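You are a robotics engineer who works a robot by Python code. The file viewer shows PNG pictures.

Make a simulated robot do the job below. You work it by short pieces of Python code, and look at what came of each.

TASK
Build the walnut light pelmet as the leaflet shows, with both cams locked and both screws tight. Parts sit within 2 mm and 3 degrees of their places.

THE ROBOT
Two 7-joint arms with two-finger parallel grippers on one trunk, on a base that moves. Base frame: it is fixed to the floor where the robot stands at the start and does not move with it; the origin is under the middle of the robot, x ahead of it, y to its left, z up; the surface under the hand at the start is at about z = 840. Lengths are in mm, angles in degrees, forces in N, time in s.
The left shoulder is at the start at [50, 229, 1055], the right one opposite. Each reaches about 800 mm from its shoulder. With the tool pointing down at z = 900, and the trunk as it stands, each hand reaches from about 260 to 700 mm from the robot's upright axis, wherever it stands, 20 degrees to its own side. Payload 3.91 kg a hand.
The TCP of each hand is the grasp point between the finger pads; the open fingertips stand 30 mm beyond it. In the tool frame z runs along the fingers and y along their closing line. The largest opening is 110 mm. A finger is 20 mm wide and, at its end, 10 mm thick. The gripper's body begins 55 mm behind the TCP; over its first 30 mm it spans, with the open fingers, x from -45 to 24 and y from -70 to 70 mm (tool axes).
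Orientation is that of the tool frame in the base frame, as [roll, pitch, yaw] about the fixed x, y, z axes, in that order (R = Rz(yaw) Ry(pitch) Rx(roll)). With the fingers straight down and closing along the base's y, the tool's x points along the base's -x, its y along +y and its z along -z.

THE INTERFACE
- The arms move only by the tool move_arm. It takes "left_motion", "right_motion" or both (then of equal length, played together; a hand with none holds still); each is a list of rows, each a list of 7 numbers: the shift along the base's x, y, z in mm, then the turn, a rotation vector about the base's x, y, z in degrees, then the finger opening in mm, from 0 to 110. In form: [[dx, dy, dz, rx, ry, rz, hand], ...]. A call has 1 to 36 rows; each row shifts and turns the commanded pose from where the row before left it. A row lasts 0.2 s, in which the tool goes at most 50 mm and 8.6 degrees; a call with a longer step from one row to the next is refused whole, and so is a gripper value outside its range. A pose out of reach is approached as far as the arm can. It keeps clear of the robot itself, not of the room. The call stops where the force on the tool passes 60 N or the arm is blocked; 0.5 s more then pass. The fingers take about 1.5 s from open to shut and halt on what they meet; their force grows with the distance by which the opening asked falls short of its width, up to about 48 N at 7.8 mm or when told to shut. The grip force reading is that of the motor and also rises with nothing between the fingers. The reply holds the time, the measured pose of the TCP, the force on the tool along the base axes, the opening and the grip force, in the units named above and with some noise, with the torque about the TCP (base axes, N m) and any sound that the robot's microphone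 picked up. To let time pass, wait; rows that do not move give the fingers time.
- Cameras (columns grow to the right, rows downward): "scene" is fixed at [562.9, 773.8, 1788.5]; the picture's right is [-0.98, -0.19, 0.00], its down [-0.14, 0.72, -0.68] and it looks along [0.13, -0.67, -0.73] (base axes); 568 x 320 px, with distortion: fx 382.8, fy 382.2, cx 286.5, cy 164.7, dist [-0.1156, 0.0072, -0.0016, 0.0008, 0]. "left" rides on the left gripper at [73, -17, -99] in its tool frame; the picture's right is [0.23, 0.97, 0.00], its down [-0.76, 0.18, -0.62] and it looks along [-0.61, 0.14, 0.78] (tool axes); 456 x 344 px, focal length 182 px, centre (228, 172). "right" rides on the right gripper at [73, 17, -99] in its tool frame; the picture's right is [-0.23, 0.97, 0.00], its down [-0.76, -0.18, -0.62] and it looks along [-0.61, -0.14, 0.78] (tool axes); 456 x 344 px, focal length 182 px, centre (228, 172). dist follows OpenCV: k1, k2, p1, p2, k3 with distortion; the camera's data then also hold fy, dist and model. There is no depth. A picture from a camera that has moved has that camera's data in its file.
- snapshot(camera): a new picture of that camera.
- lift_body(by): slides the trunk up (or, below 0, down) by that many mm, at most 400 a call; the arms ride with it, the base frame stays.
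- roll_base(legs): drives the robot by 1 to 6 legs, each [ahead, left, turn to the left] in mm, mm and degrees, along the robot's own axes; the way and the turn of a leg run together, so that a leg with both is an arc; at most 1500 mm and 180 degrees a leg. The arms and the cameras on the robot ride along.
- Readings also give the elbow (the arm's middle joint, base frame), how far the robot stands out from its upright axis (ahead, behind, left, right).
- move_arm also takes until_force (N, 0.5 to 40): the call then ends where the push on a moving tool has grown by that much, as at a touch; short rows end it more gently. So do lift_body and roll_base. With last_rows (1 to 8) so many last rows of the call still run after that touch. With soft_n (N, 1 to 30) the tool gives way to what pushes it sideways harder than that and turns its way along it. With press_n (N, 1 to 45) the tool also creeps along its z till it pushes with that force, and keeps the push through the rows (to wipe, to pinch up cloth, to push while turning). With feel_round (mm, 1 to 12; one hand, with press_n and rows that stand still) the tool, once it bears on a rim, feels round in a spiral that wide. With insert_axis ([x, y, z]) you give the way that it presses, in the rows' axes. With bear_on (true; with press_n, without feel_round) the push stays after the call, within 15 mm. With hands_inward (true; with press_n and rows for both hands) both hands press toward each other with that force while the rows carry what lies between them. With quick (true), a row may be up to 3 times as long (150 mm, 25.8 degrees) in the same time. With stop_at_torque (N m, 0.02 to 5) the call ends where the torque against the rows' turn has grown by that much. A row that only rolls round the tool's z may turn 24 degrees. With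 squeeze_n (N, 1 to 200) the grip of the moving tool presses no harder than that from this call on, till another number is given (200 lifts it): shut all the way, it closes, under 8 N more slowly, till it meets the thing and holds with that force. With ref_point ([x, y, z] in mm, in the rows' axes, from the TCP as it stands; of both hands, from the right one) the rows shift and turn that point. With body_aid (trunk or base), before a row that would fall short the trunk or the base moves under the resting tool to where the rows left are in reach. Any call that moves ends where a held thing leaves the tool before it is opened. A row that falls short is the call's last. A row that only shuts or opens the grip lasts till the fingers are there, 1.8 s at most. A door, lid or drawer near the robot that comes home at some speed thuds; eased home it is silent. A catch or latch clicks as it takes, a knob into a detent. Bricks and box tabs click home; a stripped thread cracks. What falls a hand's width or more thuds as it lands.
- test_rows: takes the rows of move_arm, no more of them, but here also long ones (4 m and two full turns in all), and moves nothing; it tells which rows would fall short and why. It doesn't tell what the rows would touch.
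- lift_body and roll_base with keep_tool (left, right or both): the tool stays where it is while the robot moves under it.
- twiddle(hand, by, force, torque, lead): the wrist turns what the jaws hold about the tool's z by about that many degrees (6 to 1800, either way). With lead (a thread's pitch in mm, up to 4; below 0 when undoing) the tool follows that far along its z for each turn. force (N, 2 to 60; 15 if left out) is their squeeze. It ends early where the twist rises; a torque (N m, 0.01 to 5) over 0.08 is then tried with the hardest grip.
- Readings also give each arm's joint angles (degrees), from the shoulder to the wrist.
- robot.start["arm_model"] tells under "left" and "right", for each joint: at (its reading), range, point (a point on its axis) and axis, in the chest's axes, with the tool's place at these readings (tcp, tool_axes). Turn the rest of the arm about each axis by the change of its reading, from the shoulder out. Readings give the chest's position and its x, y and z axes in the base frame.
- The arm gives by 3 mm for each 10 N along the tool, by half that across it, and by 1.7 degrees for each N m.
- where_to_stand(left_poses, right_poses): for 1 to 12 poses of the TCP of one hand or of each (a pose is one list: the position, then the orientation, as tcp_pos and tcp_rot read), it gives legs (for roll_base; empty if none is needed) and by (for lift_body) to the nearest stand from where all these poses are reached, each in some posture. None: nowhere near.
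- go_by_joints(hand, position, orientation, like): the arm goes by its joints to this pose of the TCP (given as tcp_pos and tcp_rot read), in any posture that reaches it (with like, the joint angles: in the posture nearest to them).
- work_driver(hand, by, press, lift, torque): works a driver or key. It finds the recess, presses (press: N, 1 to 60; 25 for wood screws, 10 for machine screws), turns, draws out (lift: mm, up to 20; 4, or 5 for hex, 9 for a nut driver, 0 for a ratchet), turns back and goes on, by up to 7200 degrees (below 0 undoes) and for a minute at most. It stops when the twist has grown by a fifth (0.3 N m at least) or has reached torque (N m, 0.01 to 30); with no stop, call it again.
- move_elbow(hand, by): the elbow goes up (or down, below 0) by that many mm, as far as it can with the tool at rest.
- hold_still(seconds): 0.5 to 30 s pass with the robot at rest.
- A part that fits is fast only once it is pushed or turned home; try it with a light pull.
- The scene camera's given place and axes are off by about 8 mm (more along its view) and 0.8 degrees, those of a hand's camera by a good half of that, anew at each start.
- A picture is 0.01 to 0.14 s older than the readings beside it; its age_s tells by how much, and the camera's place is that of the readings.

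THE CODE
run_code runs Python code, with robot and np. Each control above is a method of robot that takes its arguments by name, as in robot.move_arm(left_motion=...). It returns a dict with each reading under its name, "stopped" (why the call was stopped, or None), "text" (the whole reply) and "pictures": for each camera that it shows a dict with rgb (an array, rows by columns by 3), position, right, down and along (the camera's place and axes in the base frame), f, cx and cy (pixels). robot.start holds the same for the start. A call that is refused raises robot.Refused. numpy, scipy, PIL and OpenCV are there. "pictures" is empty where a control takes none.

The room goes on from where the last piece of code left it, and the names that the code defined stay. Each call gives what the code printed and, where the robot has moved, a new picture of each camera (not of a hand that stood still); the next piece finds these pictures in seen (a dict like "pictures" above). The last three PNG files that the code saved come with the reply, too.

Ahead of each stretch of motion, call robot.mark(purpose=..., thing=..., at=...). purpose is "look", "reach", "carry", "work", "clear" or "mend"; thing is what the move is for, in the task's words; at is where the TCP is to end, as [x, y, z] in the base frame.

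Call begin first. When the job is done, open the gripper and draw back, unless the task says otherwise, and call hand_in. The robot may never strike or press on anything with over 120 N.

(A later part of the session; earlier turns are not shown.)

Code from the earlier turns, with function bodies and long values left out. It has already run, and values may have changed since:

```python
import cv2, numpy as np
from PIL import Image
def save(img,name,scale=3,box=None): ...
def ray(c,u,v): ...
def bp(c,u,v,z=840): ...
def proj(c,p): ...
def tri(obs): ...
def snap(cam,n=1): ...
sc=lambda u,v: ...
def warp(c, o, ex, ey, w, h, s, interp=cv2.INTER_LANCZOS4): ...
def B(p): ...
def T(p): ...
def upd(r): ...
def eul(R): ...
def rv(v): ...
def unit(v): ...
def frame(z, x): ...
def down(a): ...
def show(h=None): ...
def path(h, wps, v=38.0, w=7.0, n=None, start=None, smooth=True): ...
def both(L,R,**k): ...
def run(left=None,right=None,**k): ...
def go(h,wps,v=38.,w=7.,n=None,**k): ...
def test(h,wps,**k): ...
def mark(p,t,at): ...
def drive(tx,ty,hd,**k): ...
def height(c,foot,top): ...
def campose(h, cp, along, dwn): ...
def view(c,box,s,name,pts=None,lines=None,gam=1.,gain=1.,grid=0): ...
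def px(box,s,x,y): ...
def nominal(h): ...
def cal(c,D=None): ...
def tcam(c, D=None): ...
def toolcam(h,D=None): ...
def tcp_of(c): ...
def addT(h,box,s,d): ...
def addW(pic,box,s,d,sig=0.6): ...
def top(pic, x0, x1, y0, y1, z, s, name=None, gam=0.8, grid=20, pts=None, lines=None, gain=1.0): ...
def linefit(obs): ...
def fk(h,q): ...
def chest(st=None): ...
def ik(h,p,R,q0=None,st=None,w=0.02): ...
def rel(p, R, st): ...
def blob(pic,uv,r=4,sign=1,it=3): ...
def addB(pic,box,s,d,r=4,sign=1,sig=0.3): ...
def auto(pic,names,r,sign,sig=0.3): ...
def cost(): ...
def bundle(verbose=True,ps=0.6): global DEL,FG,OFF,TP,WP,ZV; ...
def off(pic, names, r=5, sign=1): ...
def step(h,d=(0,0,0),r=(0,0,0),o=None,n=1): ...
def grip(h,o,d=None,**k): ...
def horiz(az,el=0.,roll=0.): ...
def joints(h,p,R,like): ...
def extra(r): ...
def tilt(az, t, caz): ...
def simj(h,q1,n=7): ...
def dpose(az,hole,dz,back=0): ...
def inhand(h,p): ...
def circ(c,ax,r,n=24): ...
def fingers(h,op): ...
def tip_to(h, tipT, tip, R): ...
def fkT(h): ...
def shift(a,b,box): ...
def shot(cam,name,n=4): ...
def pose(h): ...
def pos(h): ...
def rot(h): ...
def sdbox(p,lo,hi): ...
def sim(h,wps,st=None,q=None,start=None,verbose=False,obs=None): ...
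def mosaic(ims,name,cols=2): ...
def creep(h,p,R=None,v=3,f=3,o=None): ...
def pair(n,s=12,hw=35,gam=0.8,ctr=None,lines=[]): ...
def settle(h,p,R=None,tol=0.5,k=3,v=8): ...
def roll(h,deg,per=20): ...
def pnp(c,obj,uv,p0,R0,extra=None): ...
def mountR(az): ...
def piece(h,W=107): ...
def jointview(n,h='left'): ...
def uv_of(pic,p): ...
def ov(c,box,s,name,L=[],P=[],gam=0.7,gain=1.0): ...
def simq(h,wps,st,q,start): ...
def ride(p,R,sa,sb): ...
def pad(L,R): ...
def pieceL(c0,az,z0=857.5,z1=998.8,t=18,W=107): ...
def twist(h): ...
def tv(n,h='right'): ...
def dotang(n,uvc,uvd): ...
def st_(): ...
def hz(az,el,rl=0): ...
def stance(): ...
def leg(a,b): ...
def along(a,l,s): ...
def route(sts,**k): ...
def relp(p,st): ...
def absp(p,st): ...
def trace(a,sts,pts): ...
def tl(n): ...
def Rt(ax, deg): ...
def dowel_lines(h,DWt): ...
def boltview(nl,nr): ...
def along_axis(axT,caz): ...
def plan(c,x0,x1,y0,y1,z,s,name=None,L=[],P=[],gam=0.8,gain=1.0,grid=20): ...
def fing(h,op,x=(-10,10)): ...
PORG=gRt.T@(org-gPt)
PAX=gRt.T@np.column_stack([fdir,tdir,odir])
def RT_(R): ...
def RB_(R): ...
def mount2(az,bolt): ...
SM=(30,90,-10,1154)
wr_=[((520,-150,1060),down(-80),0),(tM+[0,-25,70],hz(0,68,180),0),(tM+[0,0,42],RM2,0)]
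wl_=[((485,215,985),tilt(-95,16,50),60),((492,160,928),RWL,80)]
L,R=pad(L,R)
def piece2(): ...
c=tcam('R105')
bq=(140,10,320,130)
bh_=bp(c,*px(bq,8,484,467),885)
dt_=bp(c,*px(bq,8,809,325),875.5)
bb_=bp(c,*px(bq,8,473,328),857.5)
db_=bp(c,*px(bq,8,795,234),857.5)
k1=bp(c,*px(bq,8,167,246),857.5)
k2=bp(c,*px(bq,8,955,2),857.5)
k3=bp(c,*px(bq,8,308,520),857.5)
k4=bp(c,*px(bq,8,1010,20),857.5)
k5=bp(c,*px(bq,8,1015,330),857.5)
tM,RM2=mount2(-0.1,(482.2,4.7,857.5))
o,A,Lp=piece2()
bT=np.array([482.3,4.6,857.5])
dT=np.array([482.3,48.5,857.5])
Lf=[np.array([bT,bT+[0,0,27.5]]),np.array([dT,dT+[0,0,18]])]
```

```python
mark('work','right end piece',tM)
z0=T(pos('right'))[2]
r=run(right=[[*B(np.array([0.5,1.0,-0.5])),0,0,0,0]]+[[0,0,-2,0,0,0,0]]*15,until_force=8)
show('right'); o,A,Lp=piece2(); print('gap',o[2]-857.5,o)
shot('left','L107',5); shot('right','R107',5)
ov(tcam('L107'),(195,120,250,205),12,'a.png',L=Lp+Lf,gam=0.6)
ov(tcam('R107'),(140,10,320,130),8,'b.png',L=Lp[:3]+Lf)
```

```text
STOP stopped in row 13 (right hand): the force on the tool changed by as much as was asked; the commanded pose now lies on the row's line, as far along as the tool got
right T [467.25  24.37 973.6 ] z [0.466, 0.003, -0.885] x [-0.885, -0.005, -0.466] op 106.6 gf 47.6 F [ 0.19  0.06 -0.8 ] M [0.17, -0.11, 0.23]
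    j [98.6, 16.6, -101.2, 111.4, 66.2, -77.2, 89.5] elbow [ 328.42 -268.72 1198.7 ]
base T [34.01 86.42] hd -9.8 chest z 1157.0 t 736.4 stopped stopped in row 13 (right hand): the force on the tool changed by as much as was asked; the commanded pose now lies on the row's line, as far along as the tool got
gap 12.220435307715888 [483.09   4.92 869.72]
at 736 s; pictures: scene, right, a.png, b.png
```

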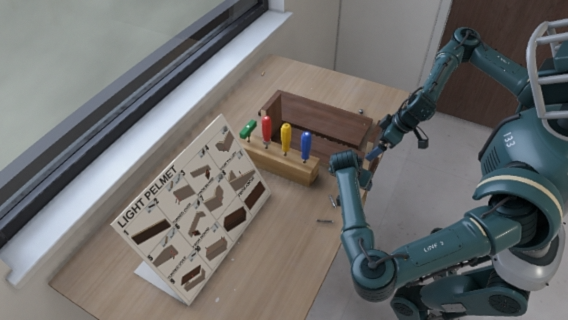

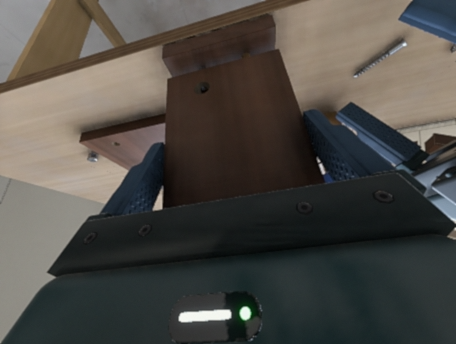

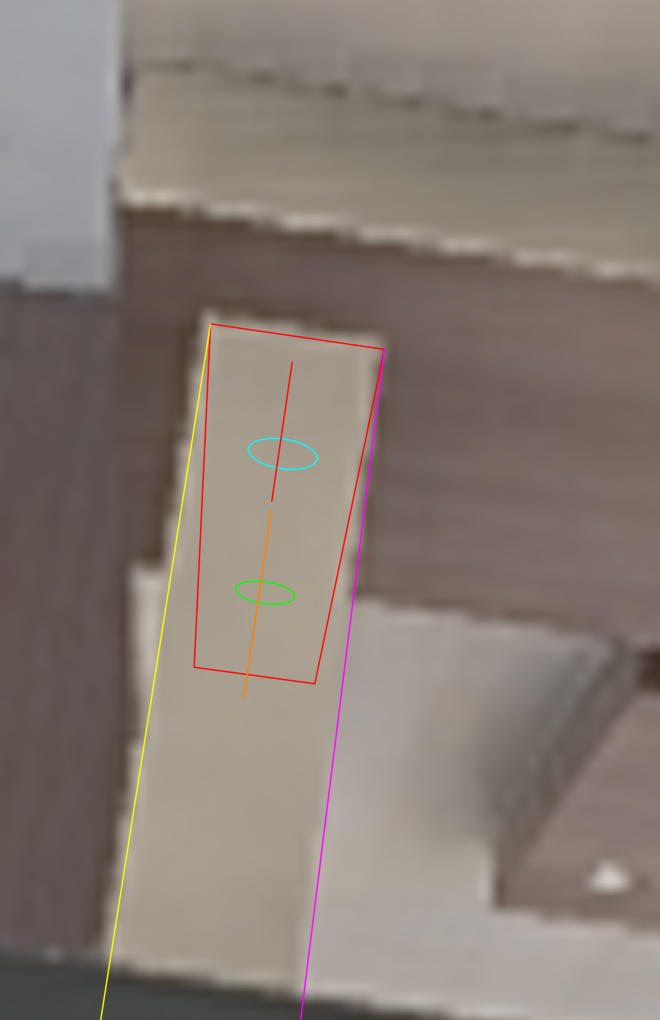

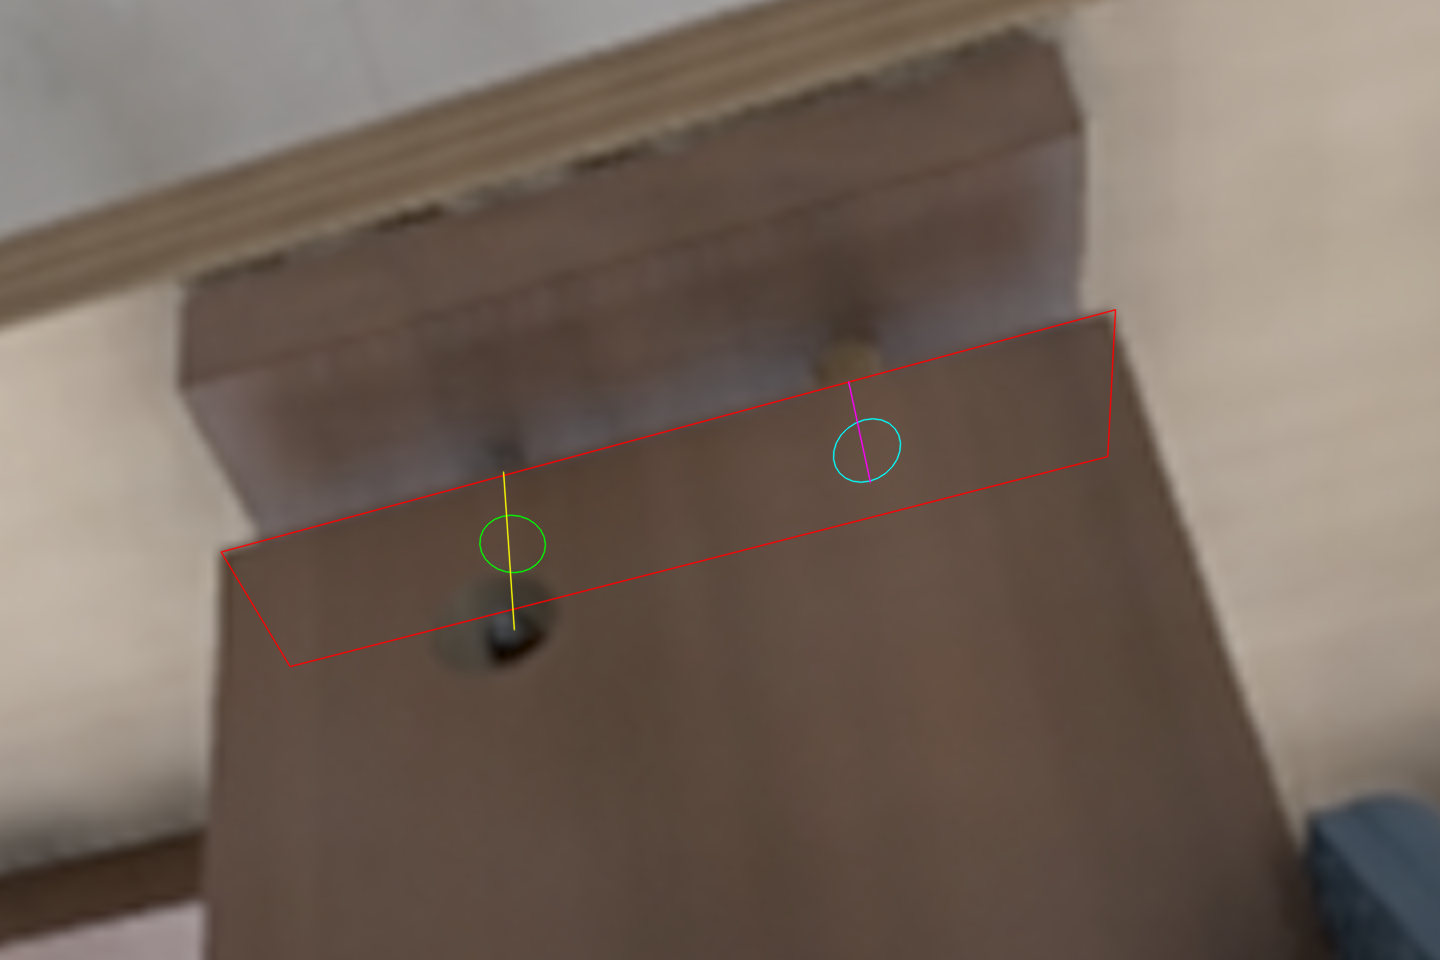

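```python
r=run(right=[[0,0,0,0,0,0,0]]*8,press_n=24,insert_axis=[0,0,-1])
show('right'); o,A,Lp=piece2(); print('gap',o[2]-857.5,o,np.round(A[:,0],3))
shot('left','L108',5); shot('right','R108',5)
ov(tcam('L108'),(195,120,250,205),12,'a.png',L=Lp+Lf,gam=0.6)
ov(tcam('R108'),(140,10,320,130),8,'b.png',L=Lp[:1])
```

```text
right T [466.42  24.47 968.6 ] z [0.478, 0.006, -0.878] x [-0.878, -0.002, -0.478] op 106.6 gf 47.7 F [-2.58 -2.94 21.1 ] M [0.24, 0.03, 0.26]
    j [97.6, 16.6, -101.7, 111.6, 64.3, -76.8, 90.2] elbow [ 330.78 -265.74 1193.7 ]
base T [33.92 86.39] hd -9.8 chest z 1156.3 t 738.3 stopped None
gap 7.376890263769383 [483.66   5.38 864.88] [ 0.01  0.   -1.  ]
at 738 s; pictures: scene, right, a.png, b.png
```

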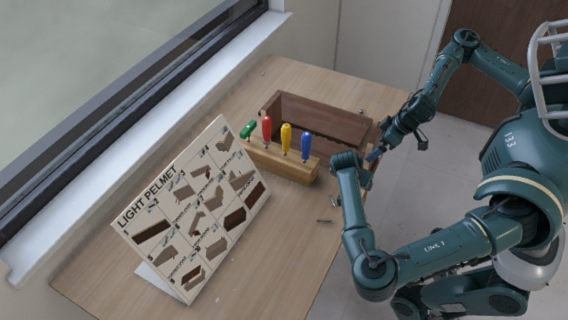

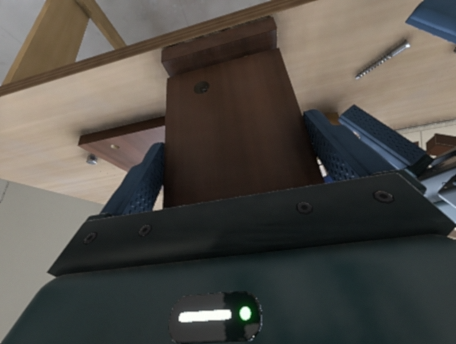

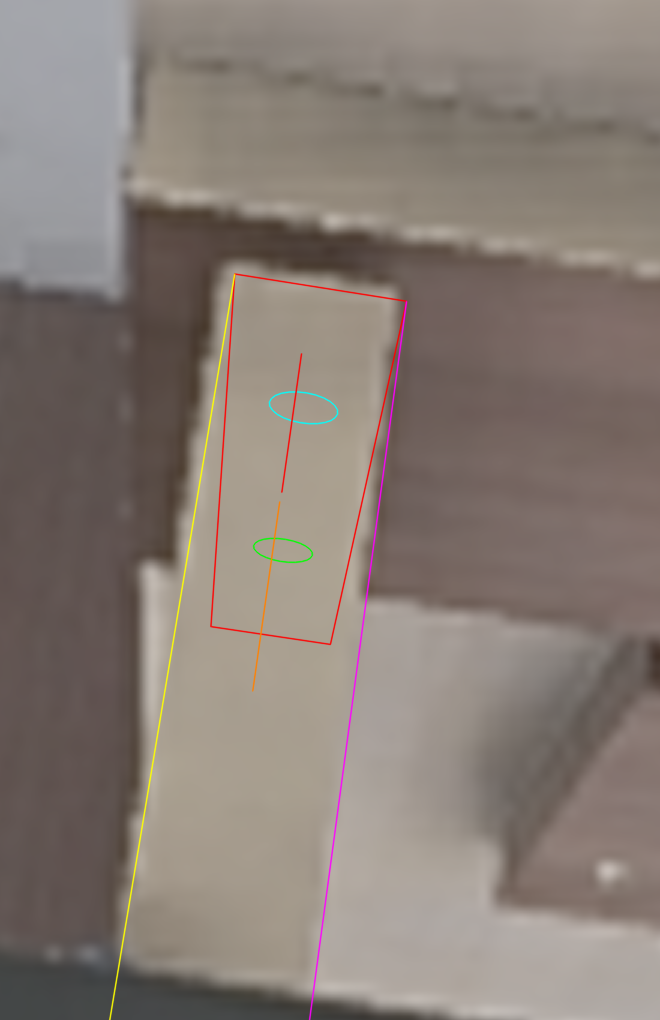

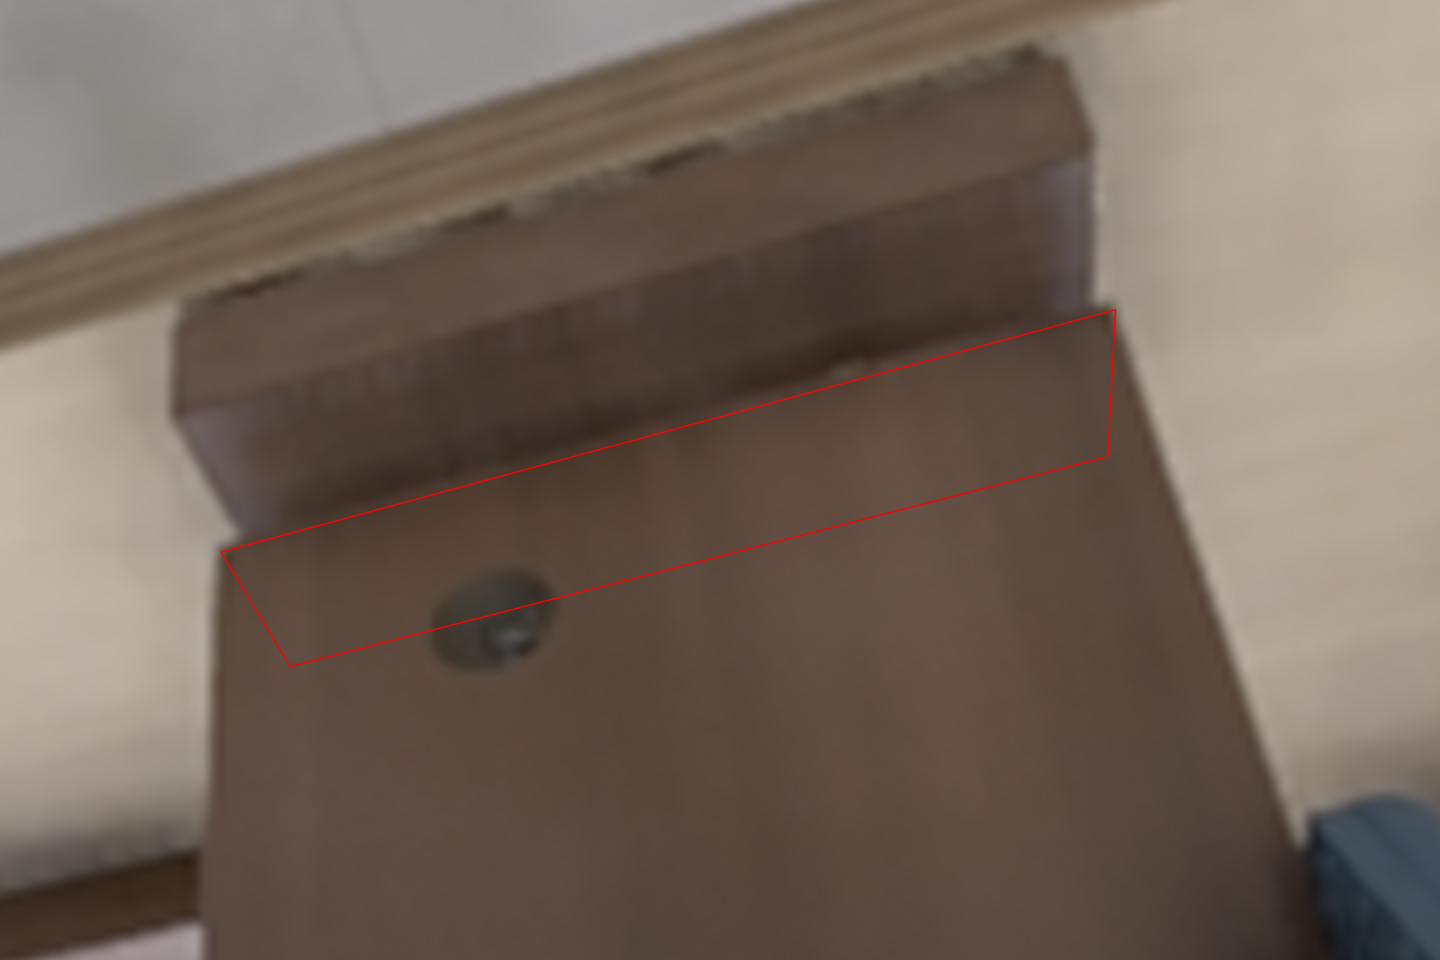

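```python
r=run(right=[[0,0,0,0,0,0,0]]*10,press_n=45,insert_axis=[0,0,-1])
show('right'); o,A,Lp=piece2(); print('gap',o[2]-857.5,o,np.round(A[:,0],3))
shot('left','L109',5); shot('right','R109',5)
ov(tcam('L109'),(195,120,250,205),12,'a.png',gam=0.6)
ov(tcam('R109'),(140,10,320,130),8,'b.png',L=Lp[:1])
```

```text
right T [467.08  23.63 960.1 ] z [0.504, -0.003, -0.864] x [-0.864, -0.002, -0.504] op 106.6 gf 48.2 F [-4.85 -6.21 42.5 ] M [-0.01, -0.42, 0.14]
    j [96.6, 16.2, -102.6, 112.0, 61.1, -77.0, 92.0] elbow [ 328.66 -267.4  1188.6 ]
base T [33.92 86.39] hd -9.8 chest z 1156.8 t 740.4 stopped None
gap -0.4207932972705066 [487.29   3.65 857.08] [ 0.04 -0.01 -1.  ]
at 740 s; pictures: scene, right, a.png, b.png
```

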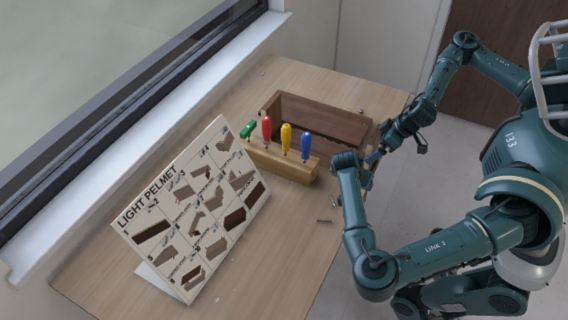

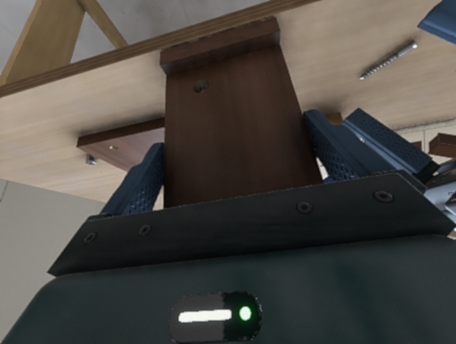

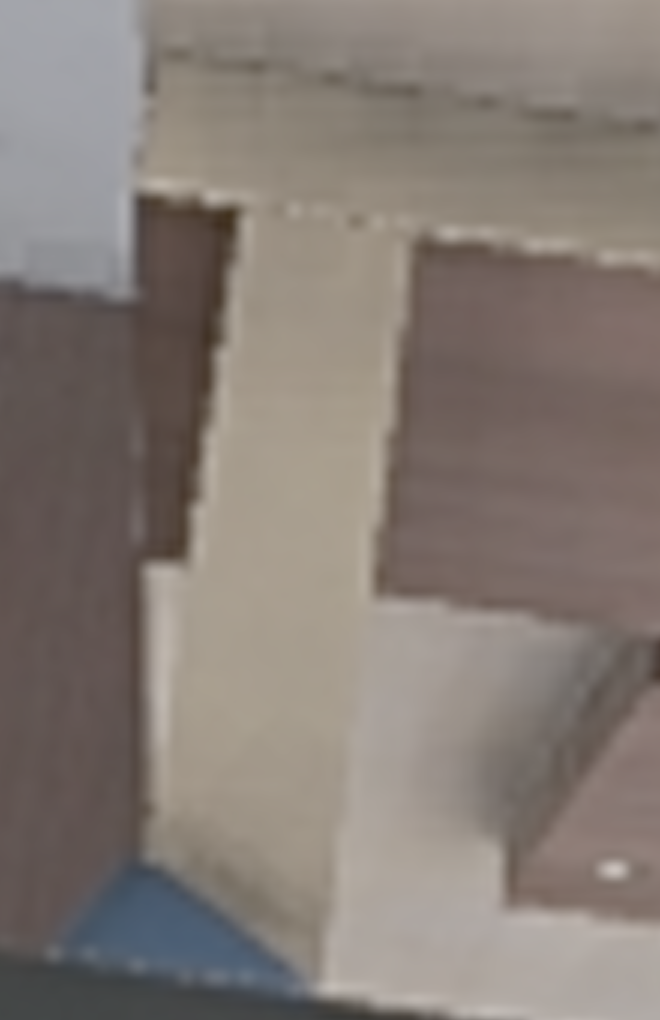

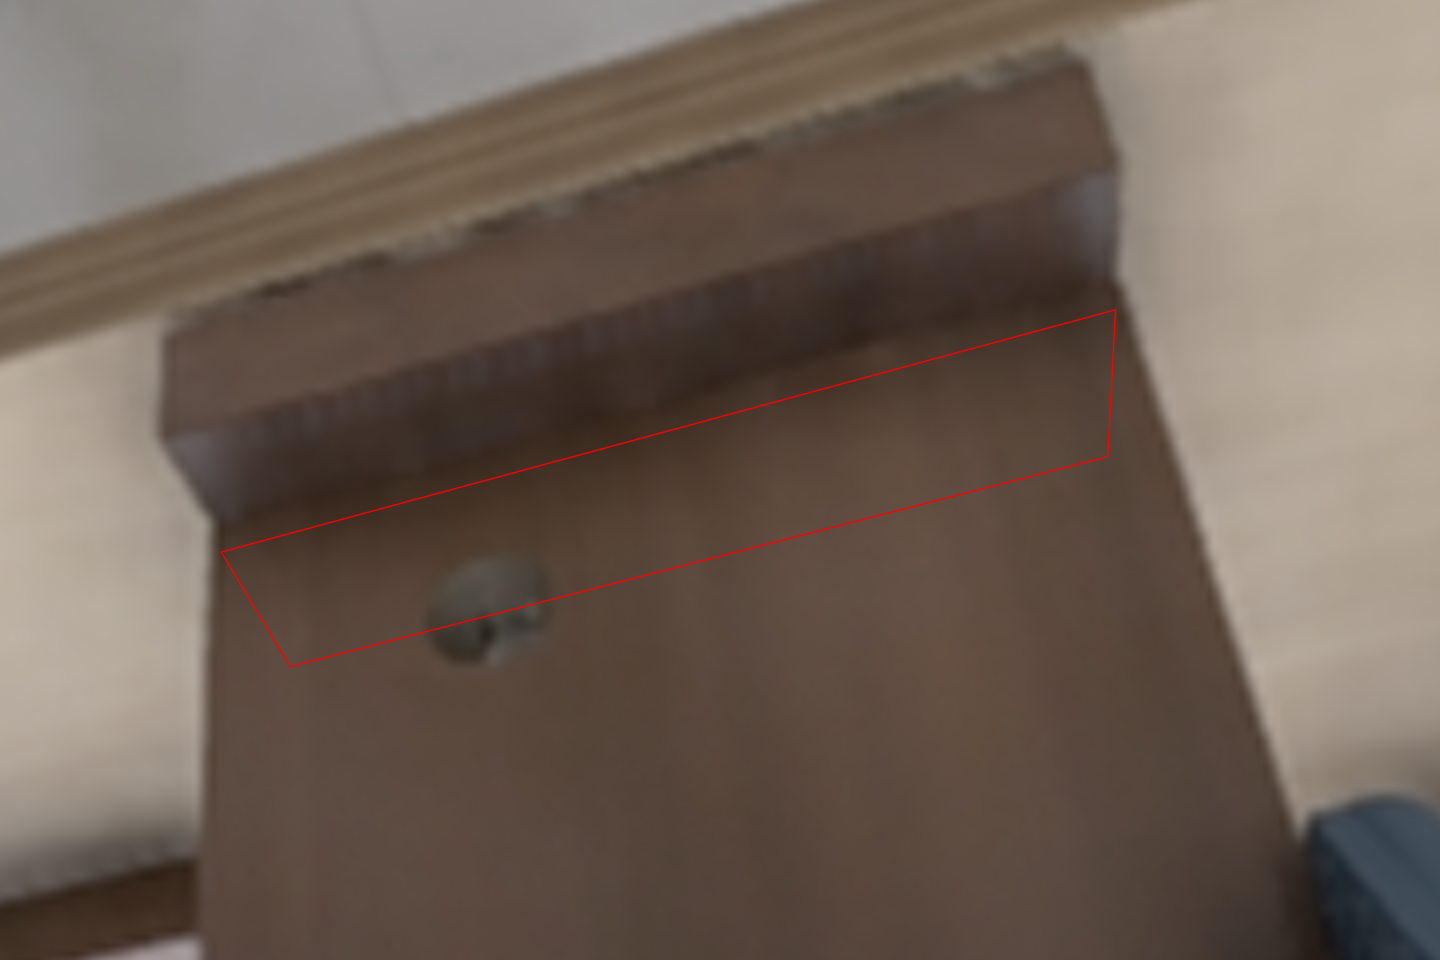

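```python
mark('clear','right end piece',(440,10,1040))
r=run(right=[[0,0,6,0,0,0,0],[0,0,5,0,0,0,0],[0,0,0,0,0,0,110]])
show('right')
p=T(pos('right')); Rr=rot('right').copy(); zt=T(Rr[:,2])
c=tcam('R82'); print(bp(c,379.5,108.5,851))
cam2=np.array([603.6,-244.8,851])
wr_=[(p+[-12,0,35],Rr,110),(p+[-25,0,80],Rr,110),((490,-110,1050),down(235),70),((585,-225,960),down(300),40),((603.6,-244.8,915),down(308),32)]
sim('right',wr_)
L=path('right',wr_,v=32); print(len(L),np.round(np.array(L)[:4,:3]))
mark('reach','cam',(603.6,-244.8,876))
r=run(right=L); show('right')
shot('right','R110',6); shot('left','L110',4)
c=tcam('R110')
ov(c,(206,95,256,145),20,'a.png',L=[circ(cam2,np.array([0,0,1.]),7.5)],P=[cam2+5.5*np.array([np.cos(np.radians(128)),np.sin(np.radians(128)),0])])
ov(tcam('L110'),(195,120,250,205),12,'b.png',gam=0.6)
```

```text
right T [466.75  23.21 948.41] z [0.469, -0.001, -0.883] x [-0.883, -0.002, -0.469] op 110.0 gf 0.1 F [0.52 0.36 0.5 ] M [-0.02, 0.01, -0.01]
    j [95.5, 16.1, -103.1, 111.0, 62.2, -76.3, 91.0] elbow [ 330.83 -265.21 1182.6 ]
base T [33.92 86.39] hd -9.8 chest z 1158.3 t 742.4 stopped None
[ 604.89 -241.53  851.  ]
right end q [  86.67   24.45  -94.88   49.79   91.73  -83.27 -112.42] el [ 311.1  -305.66 1139.73] err 0 near: {}
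24 [[-4.  1. 12.]
 [-8.  2. 24.]
 [-8.  2. 31.]
 [-3. -8. 15.]]
right T [ 604.65 -243.33  916.63] z [0.001, -0.001, -1.0] x [0.615, -0.789, 0.002] op 32.5 gf 0.0 F [0.22 0.69 0.5 ] M [-0.03, 0.02, 0.0]
    j [87.7, 24.1, -95.7, 49.4, 92.7, -83.6, -112.4] elbow [ 310.74 -304.11 1139.9 ]
base T [33.92 86.39] hd -9.8 chest z 1152.2 t 748.1 stopped None
at 748 s; pictures: scene, right, a.png, b.png
```

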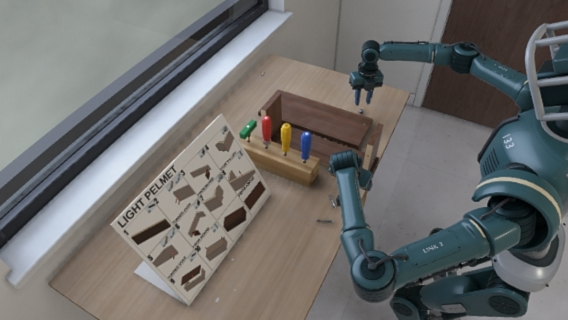

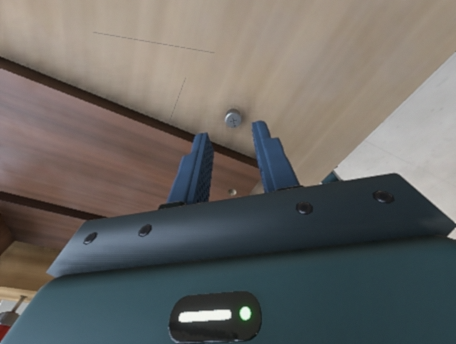

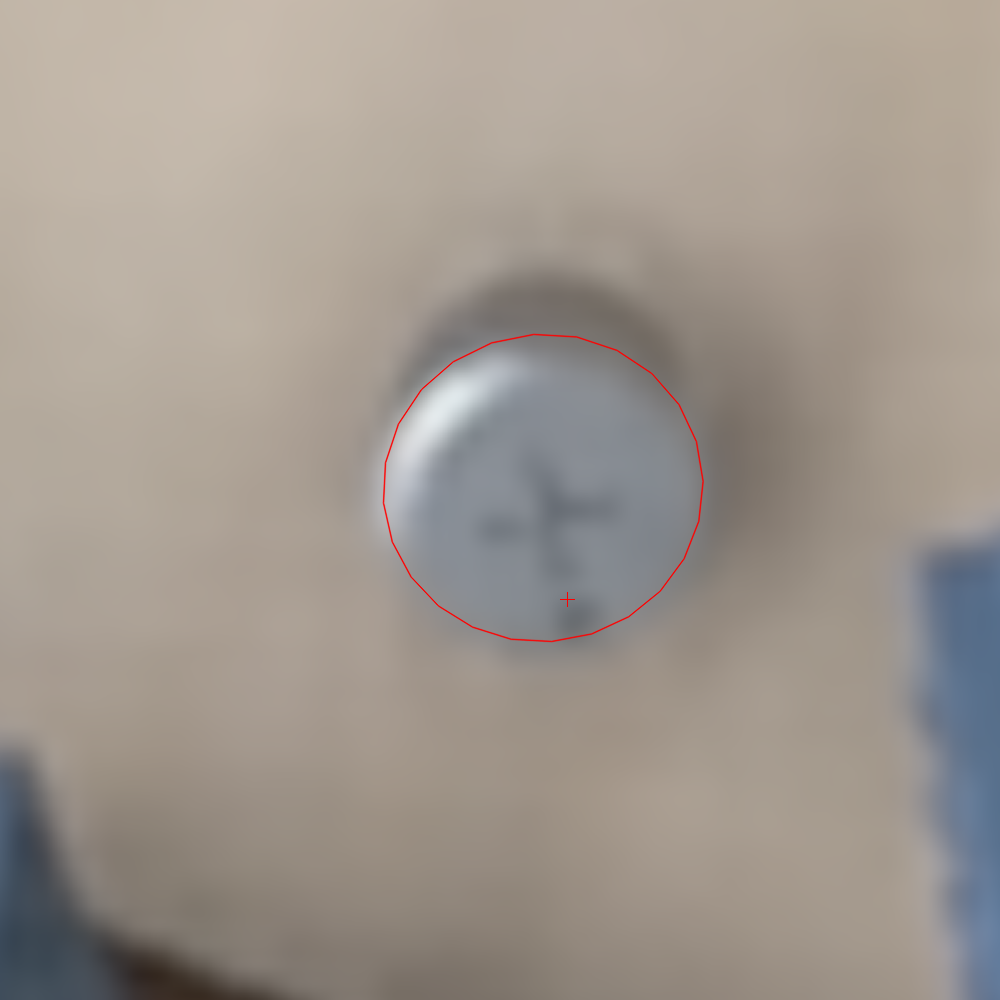

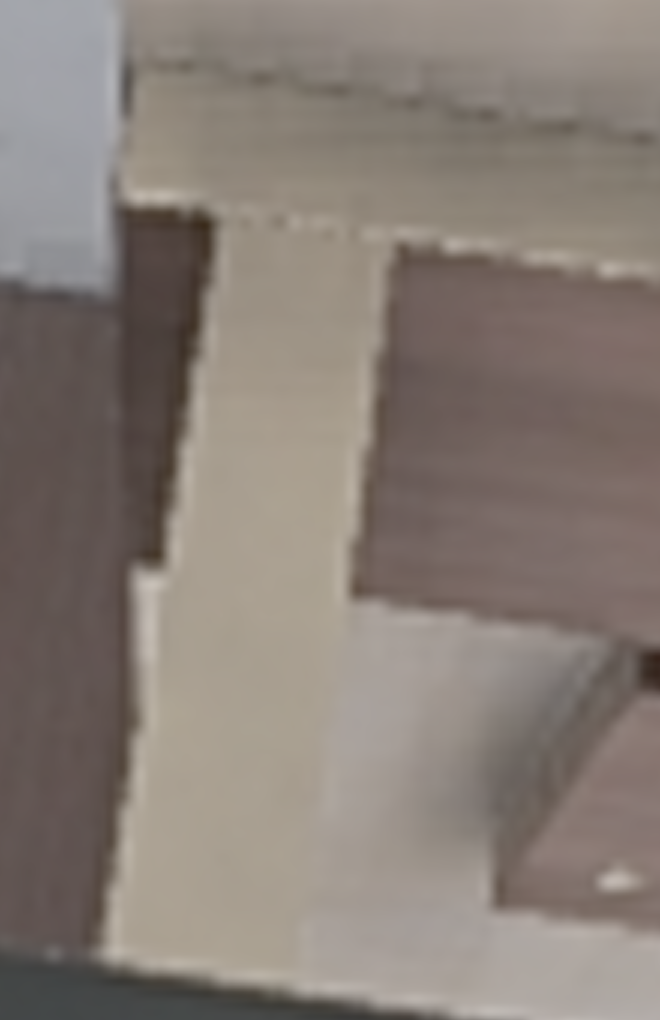

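```python
cc=bp(c,*px((206,95,256,145),20,547,508),851); cdot=bp(c,*px((206,95,256,145),20,576,616),851)
azd=np.degrees(np.arctan2(*(cdot-cc)[[1,0]])); print(cc,azd)
RC2=down(azd+180)
go('right',[((cc[0],cc[1],890),RC2,28),((cc[0],cc[1],876),RC2,26)],v=10)
r=run(right=[[0,0,0,0,0,0,26]])
show('right')
shot('right','R111',4)
ov(tcam('R111'),(206,110,256,160),16,'a.png',L=[circ(cc,np.array([0,0,1.]),7.5)],P=[T(pos('right')+rot('right')[:,2]*(T(pos('right'))[2]-851))])
```

```text
[ 603.06 -244.17  851.  ] 130.2630528239166
right T [ 601.54 -245.81  874.6 ] z [0.004, 0.002, -1.0] x [0.643, -0.766, 0.001] op 25.4 gf 0.1 F [ 0.65 -0.44  0.6 ] M [-0.0, -0.02, 0.01]
    j [83.5, 23.9, -95.5, 48.4, 91.0, -79.8, -115.0] elbow [ 308.82 -305.71 1116.1 ]
base T [33.92 86.39] hd -9.8 chest z 1152.2 t 750.2 stopped None
at 750 s; pictures: scene, right, a.png
```

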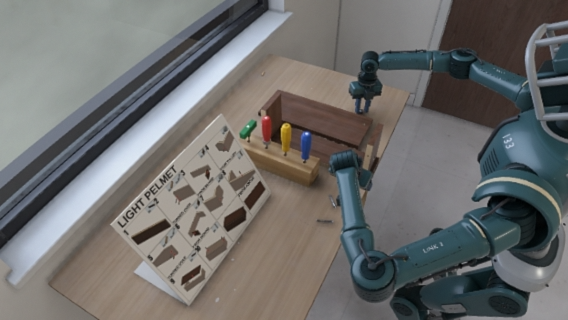

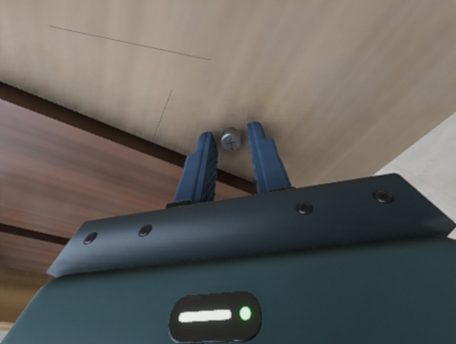

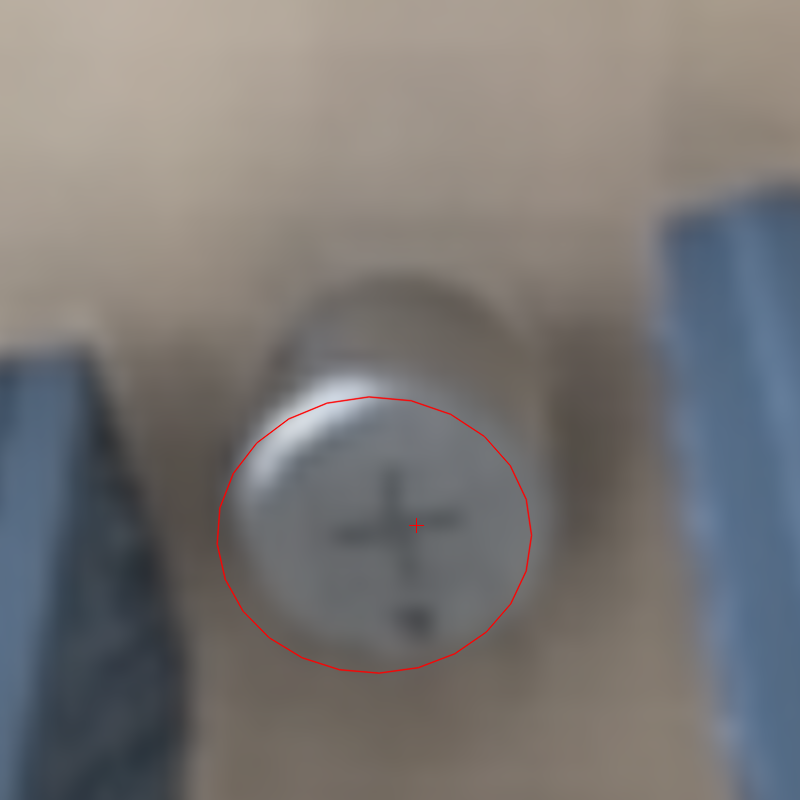

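```python
r=run(right=[[*(rot('right')@np.array([0.2,-0.8,-1.3])),0,0,0,26]])
grip('right',0,squeeze_n=200); show('right')
zc2=T(pos('right'))[2]
HC2=horiz(0)
p=T(pos('right'))
wr_=[(p+[0,0,35],rot('right'),0),((500,-170,960),horiz(-10,60),0),((410,-60,910),horiz(0,15),0),((408,4.5,885),HC2,0),((413,4.5,884),HC2,0)]
sim('right',wr_+[((444,4.5,884),HC2,0)])
L=path('right',wr_,v=32); print(len(L),robot.test_rows(right_motion=L)['text'][:300])
```

```text
right T [ 603.13 -244.7   876.05] z [0.005, 0.001, -1.0] x [0.643, -0.766, 0.002] op 12.4 gf 47.7 F [-0.56  0.15 -0.3 ] M [0.02, -0.04, 0.0]
    j [83.6, 23.6, -95.5, 48.0, 91.0, -79.9, -115.2] elbow [ 311.6  -300.63 1115.9 ]
base T [33.92 86.39] hd -9.8 chest z 1152.2 t 751.5 stopped None
right end q [  62.28   17.78 -120.14  112.34  -38.32  -99.57  -68.8 ] el [ 288.4  -269.32 1003.53] err 0 near: {}
19 every row is in reach
at 752 s; pictures: scene, right
```

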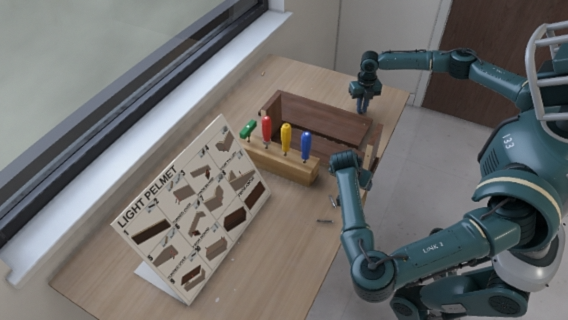

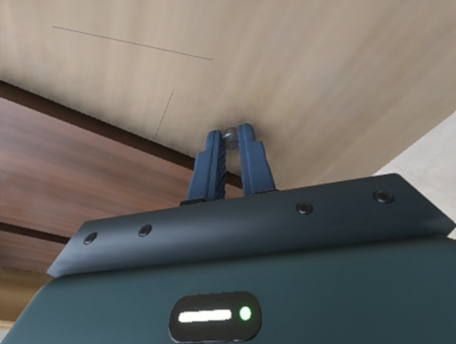

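```python
mark('carry','cam',(443,4.5,884))
r=run(right=L); show('right')
shot('right','R112',6); shot('left','L112',4)
ls=[circ(np.array([0,0,36.4]),np.array([0,0,1.]),7.5),circ(np.array([0,0,24.9]),np.array([0,0,1.]),7.5),circ(np.array([0,0,60.]),np.array([0,0,1.]),7.5)]
ov(tv('R112'),(215,105,250,155),26,'a.png',L=ls)
cb=T(pos('right')+rot('right')[:,2]*36.4)
ov(tcam('L112'),(170,120,250,205),11,'b.png',gam=0.6,P=[cb,[473.3,4.5,881.3]],L=[np.array([[473.3,77.3,857.5],[473.3,77.3,950]])])
```

```text
right T [413.24   5.31 884.05] z [1.0, 0.001, -0.005] x [0.005, 0.004, 1.0] op 12.4 gf 47.6 F [ 1.19  0.56 -0.3 ] M [-0.01, 0.03, 0.03]
    j [54.3, 20.9, -115.5, 116.2, -45.8, -99.4, -76.0] elbow [ 262.25 -281.51  971.5 ]
base T [33.92 86.39] hd -9.8 chest z 1151.9 t 755.8 stopped None
at 756 s; pictures: scene, right, a.png, b.png
```

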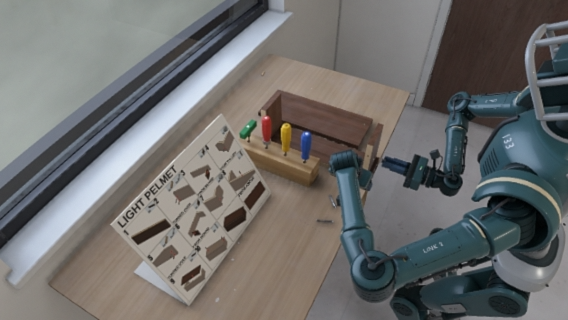

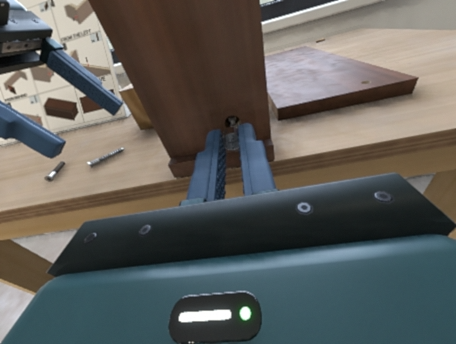

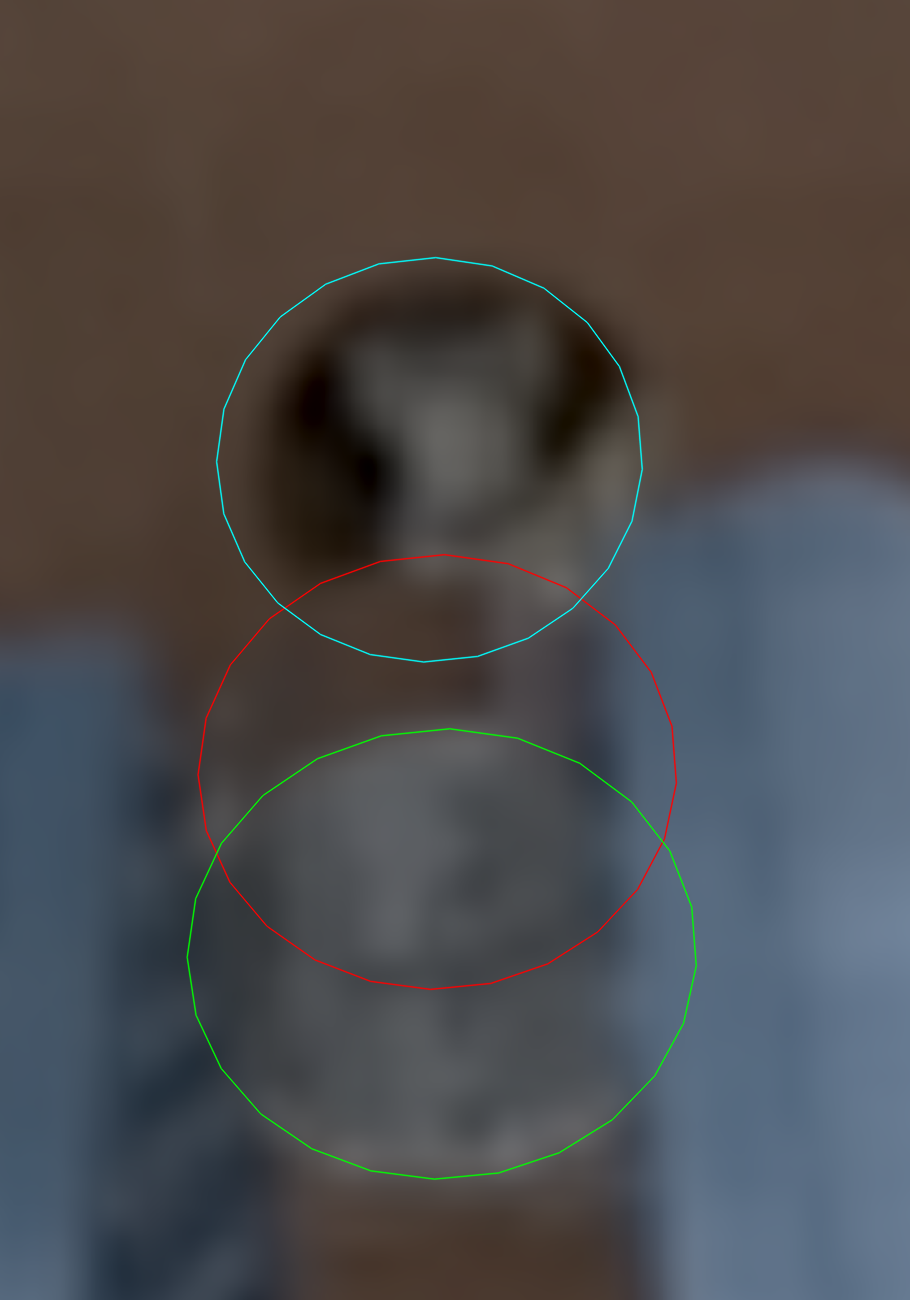

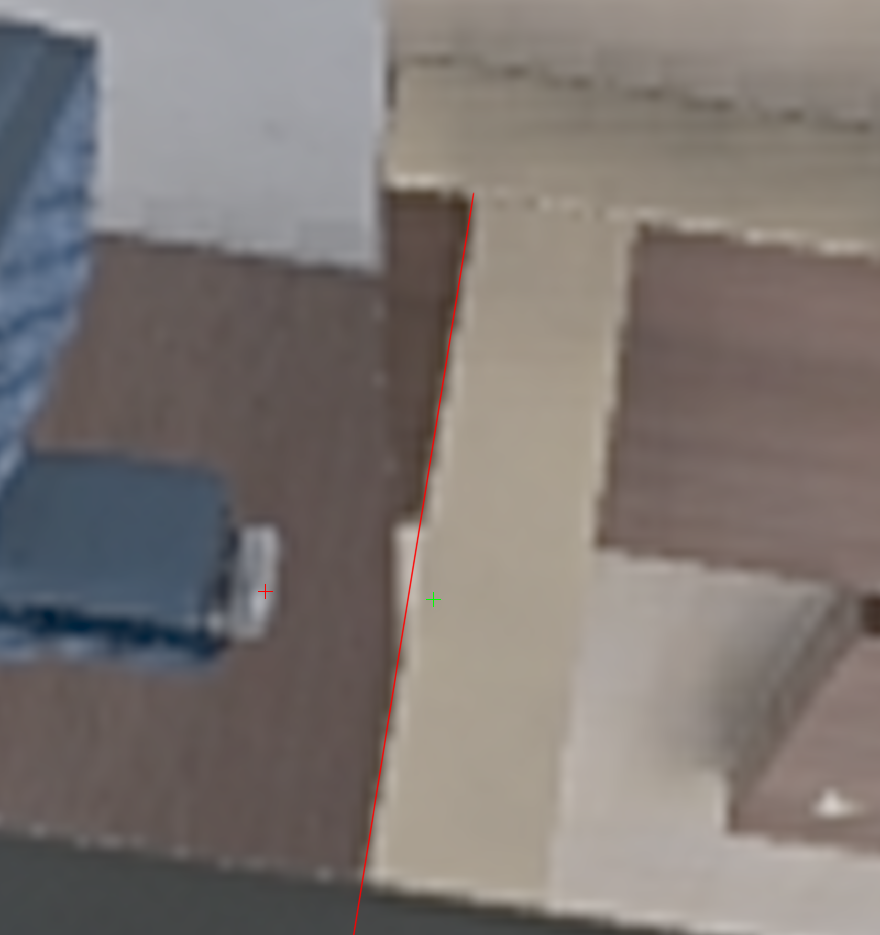

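```python
d=rot('right')@np.array([-1.2,1.5,20.5])
r=run(right=[[*(d*f),0,0,0,0] for f in (0.35,0.35,0.2,0.1,0)])
show('right')
shot('right','R113',6); shot('left','L113',4)
ls=[circ(np.array([0,0,36.4]),np.array([0,0,1.]),7.5),circ(np.array([0,0,24.9]),np.array([0,0,1.]),7.5),circ(np.array([0,0,39.5]),np.array([0,0,1.]),7.5)]
a=ov(tv('R113'),(215,115,250,155),24,None,L=ls); b=ov(tv('R45'),(215,115,250,155),24,None,L=ls)
Image.fromarray(np.hstack([a,b])).save('a.png')
cb=T(pos('right')+rot('right')[:,2]*36.4)
ov(tcam('L113'),(180,145,230,195),16,'b.png',gam=0.6,P=[cb,[473.3,4.5,881.3]])
```

```text
right T [434.44   2.77 881.68] z [1.0, -0.001, -0.003] x [0.003, 0.005, 1.0] op 12.4 gf 47.5 F [ 0.15  0.56 -0.1 ] M [0.01, 0.01, -0.01]
    j [55.4, 21.3, -114.1, 113.6, -44.2, -96.3, -74.6] elbow [ 264.85 -281.48  977.7 ]
base T [33.92 86.39] hd -9.8 chest z 1151.9 t 757.1 stopped None
at 757 s; pictures: scene, right, a.png, b.png
```

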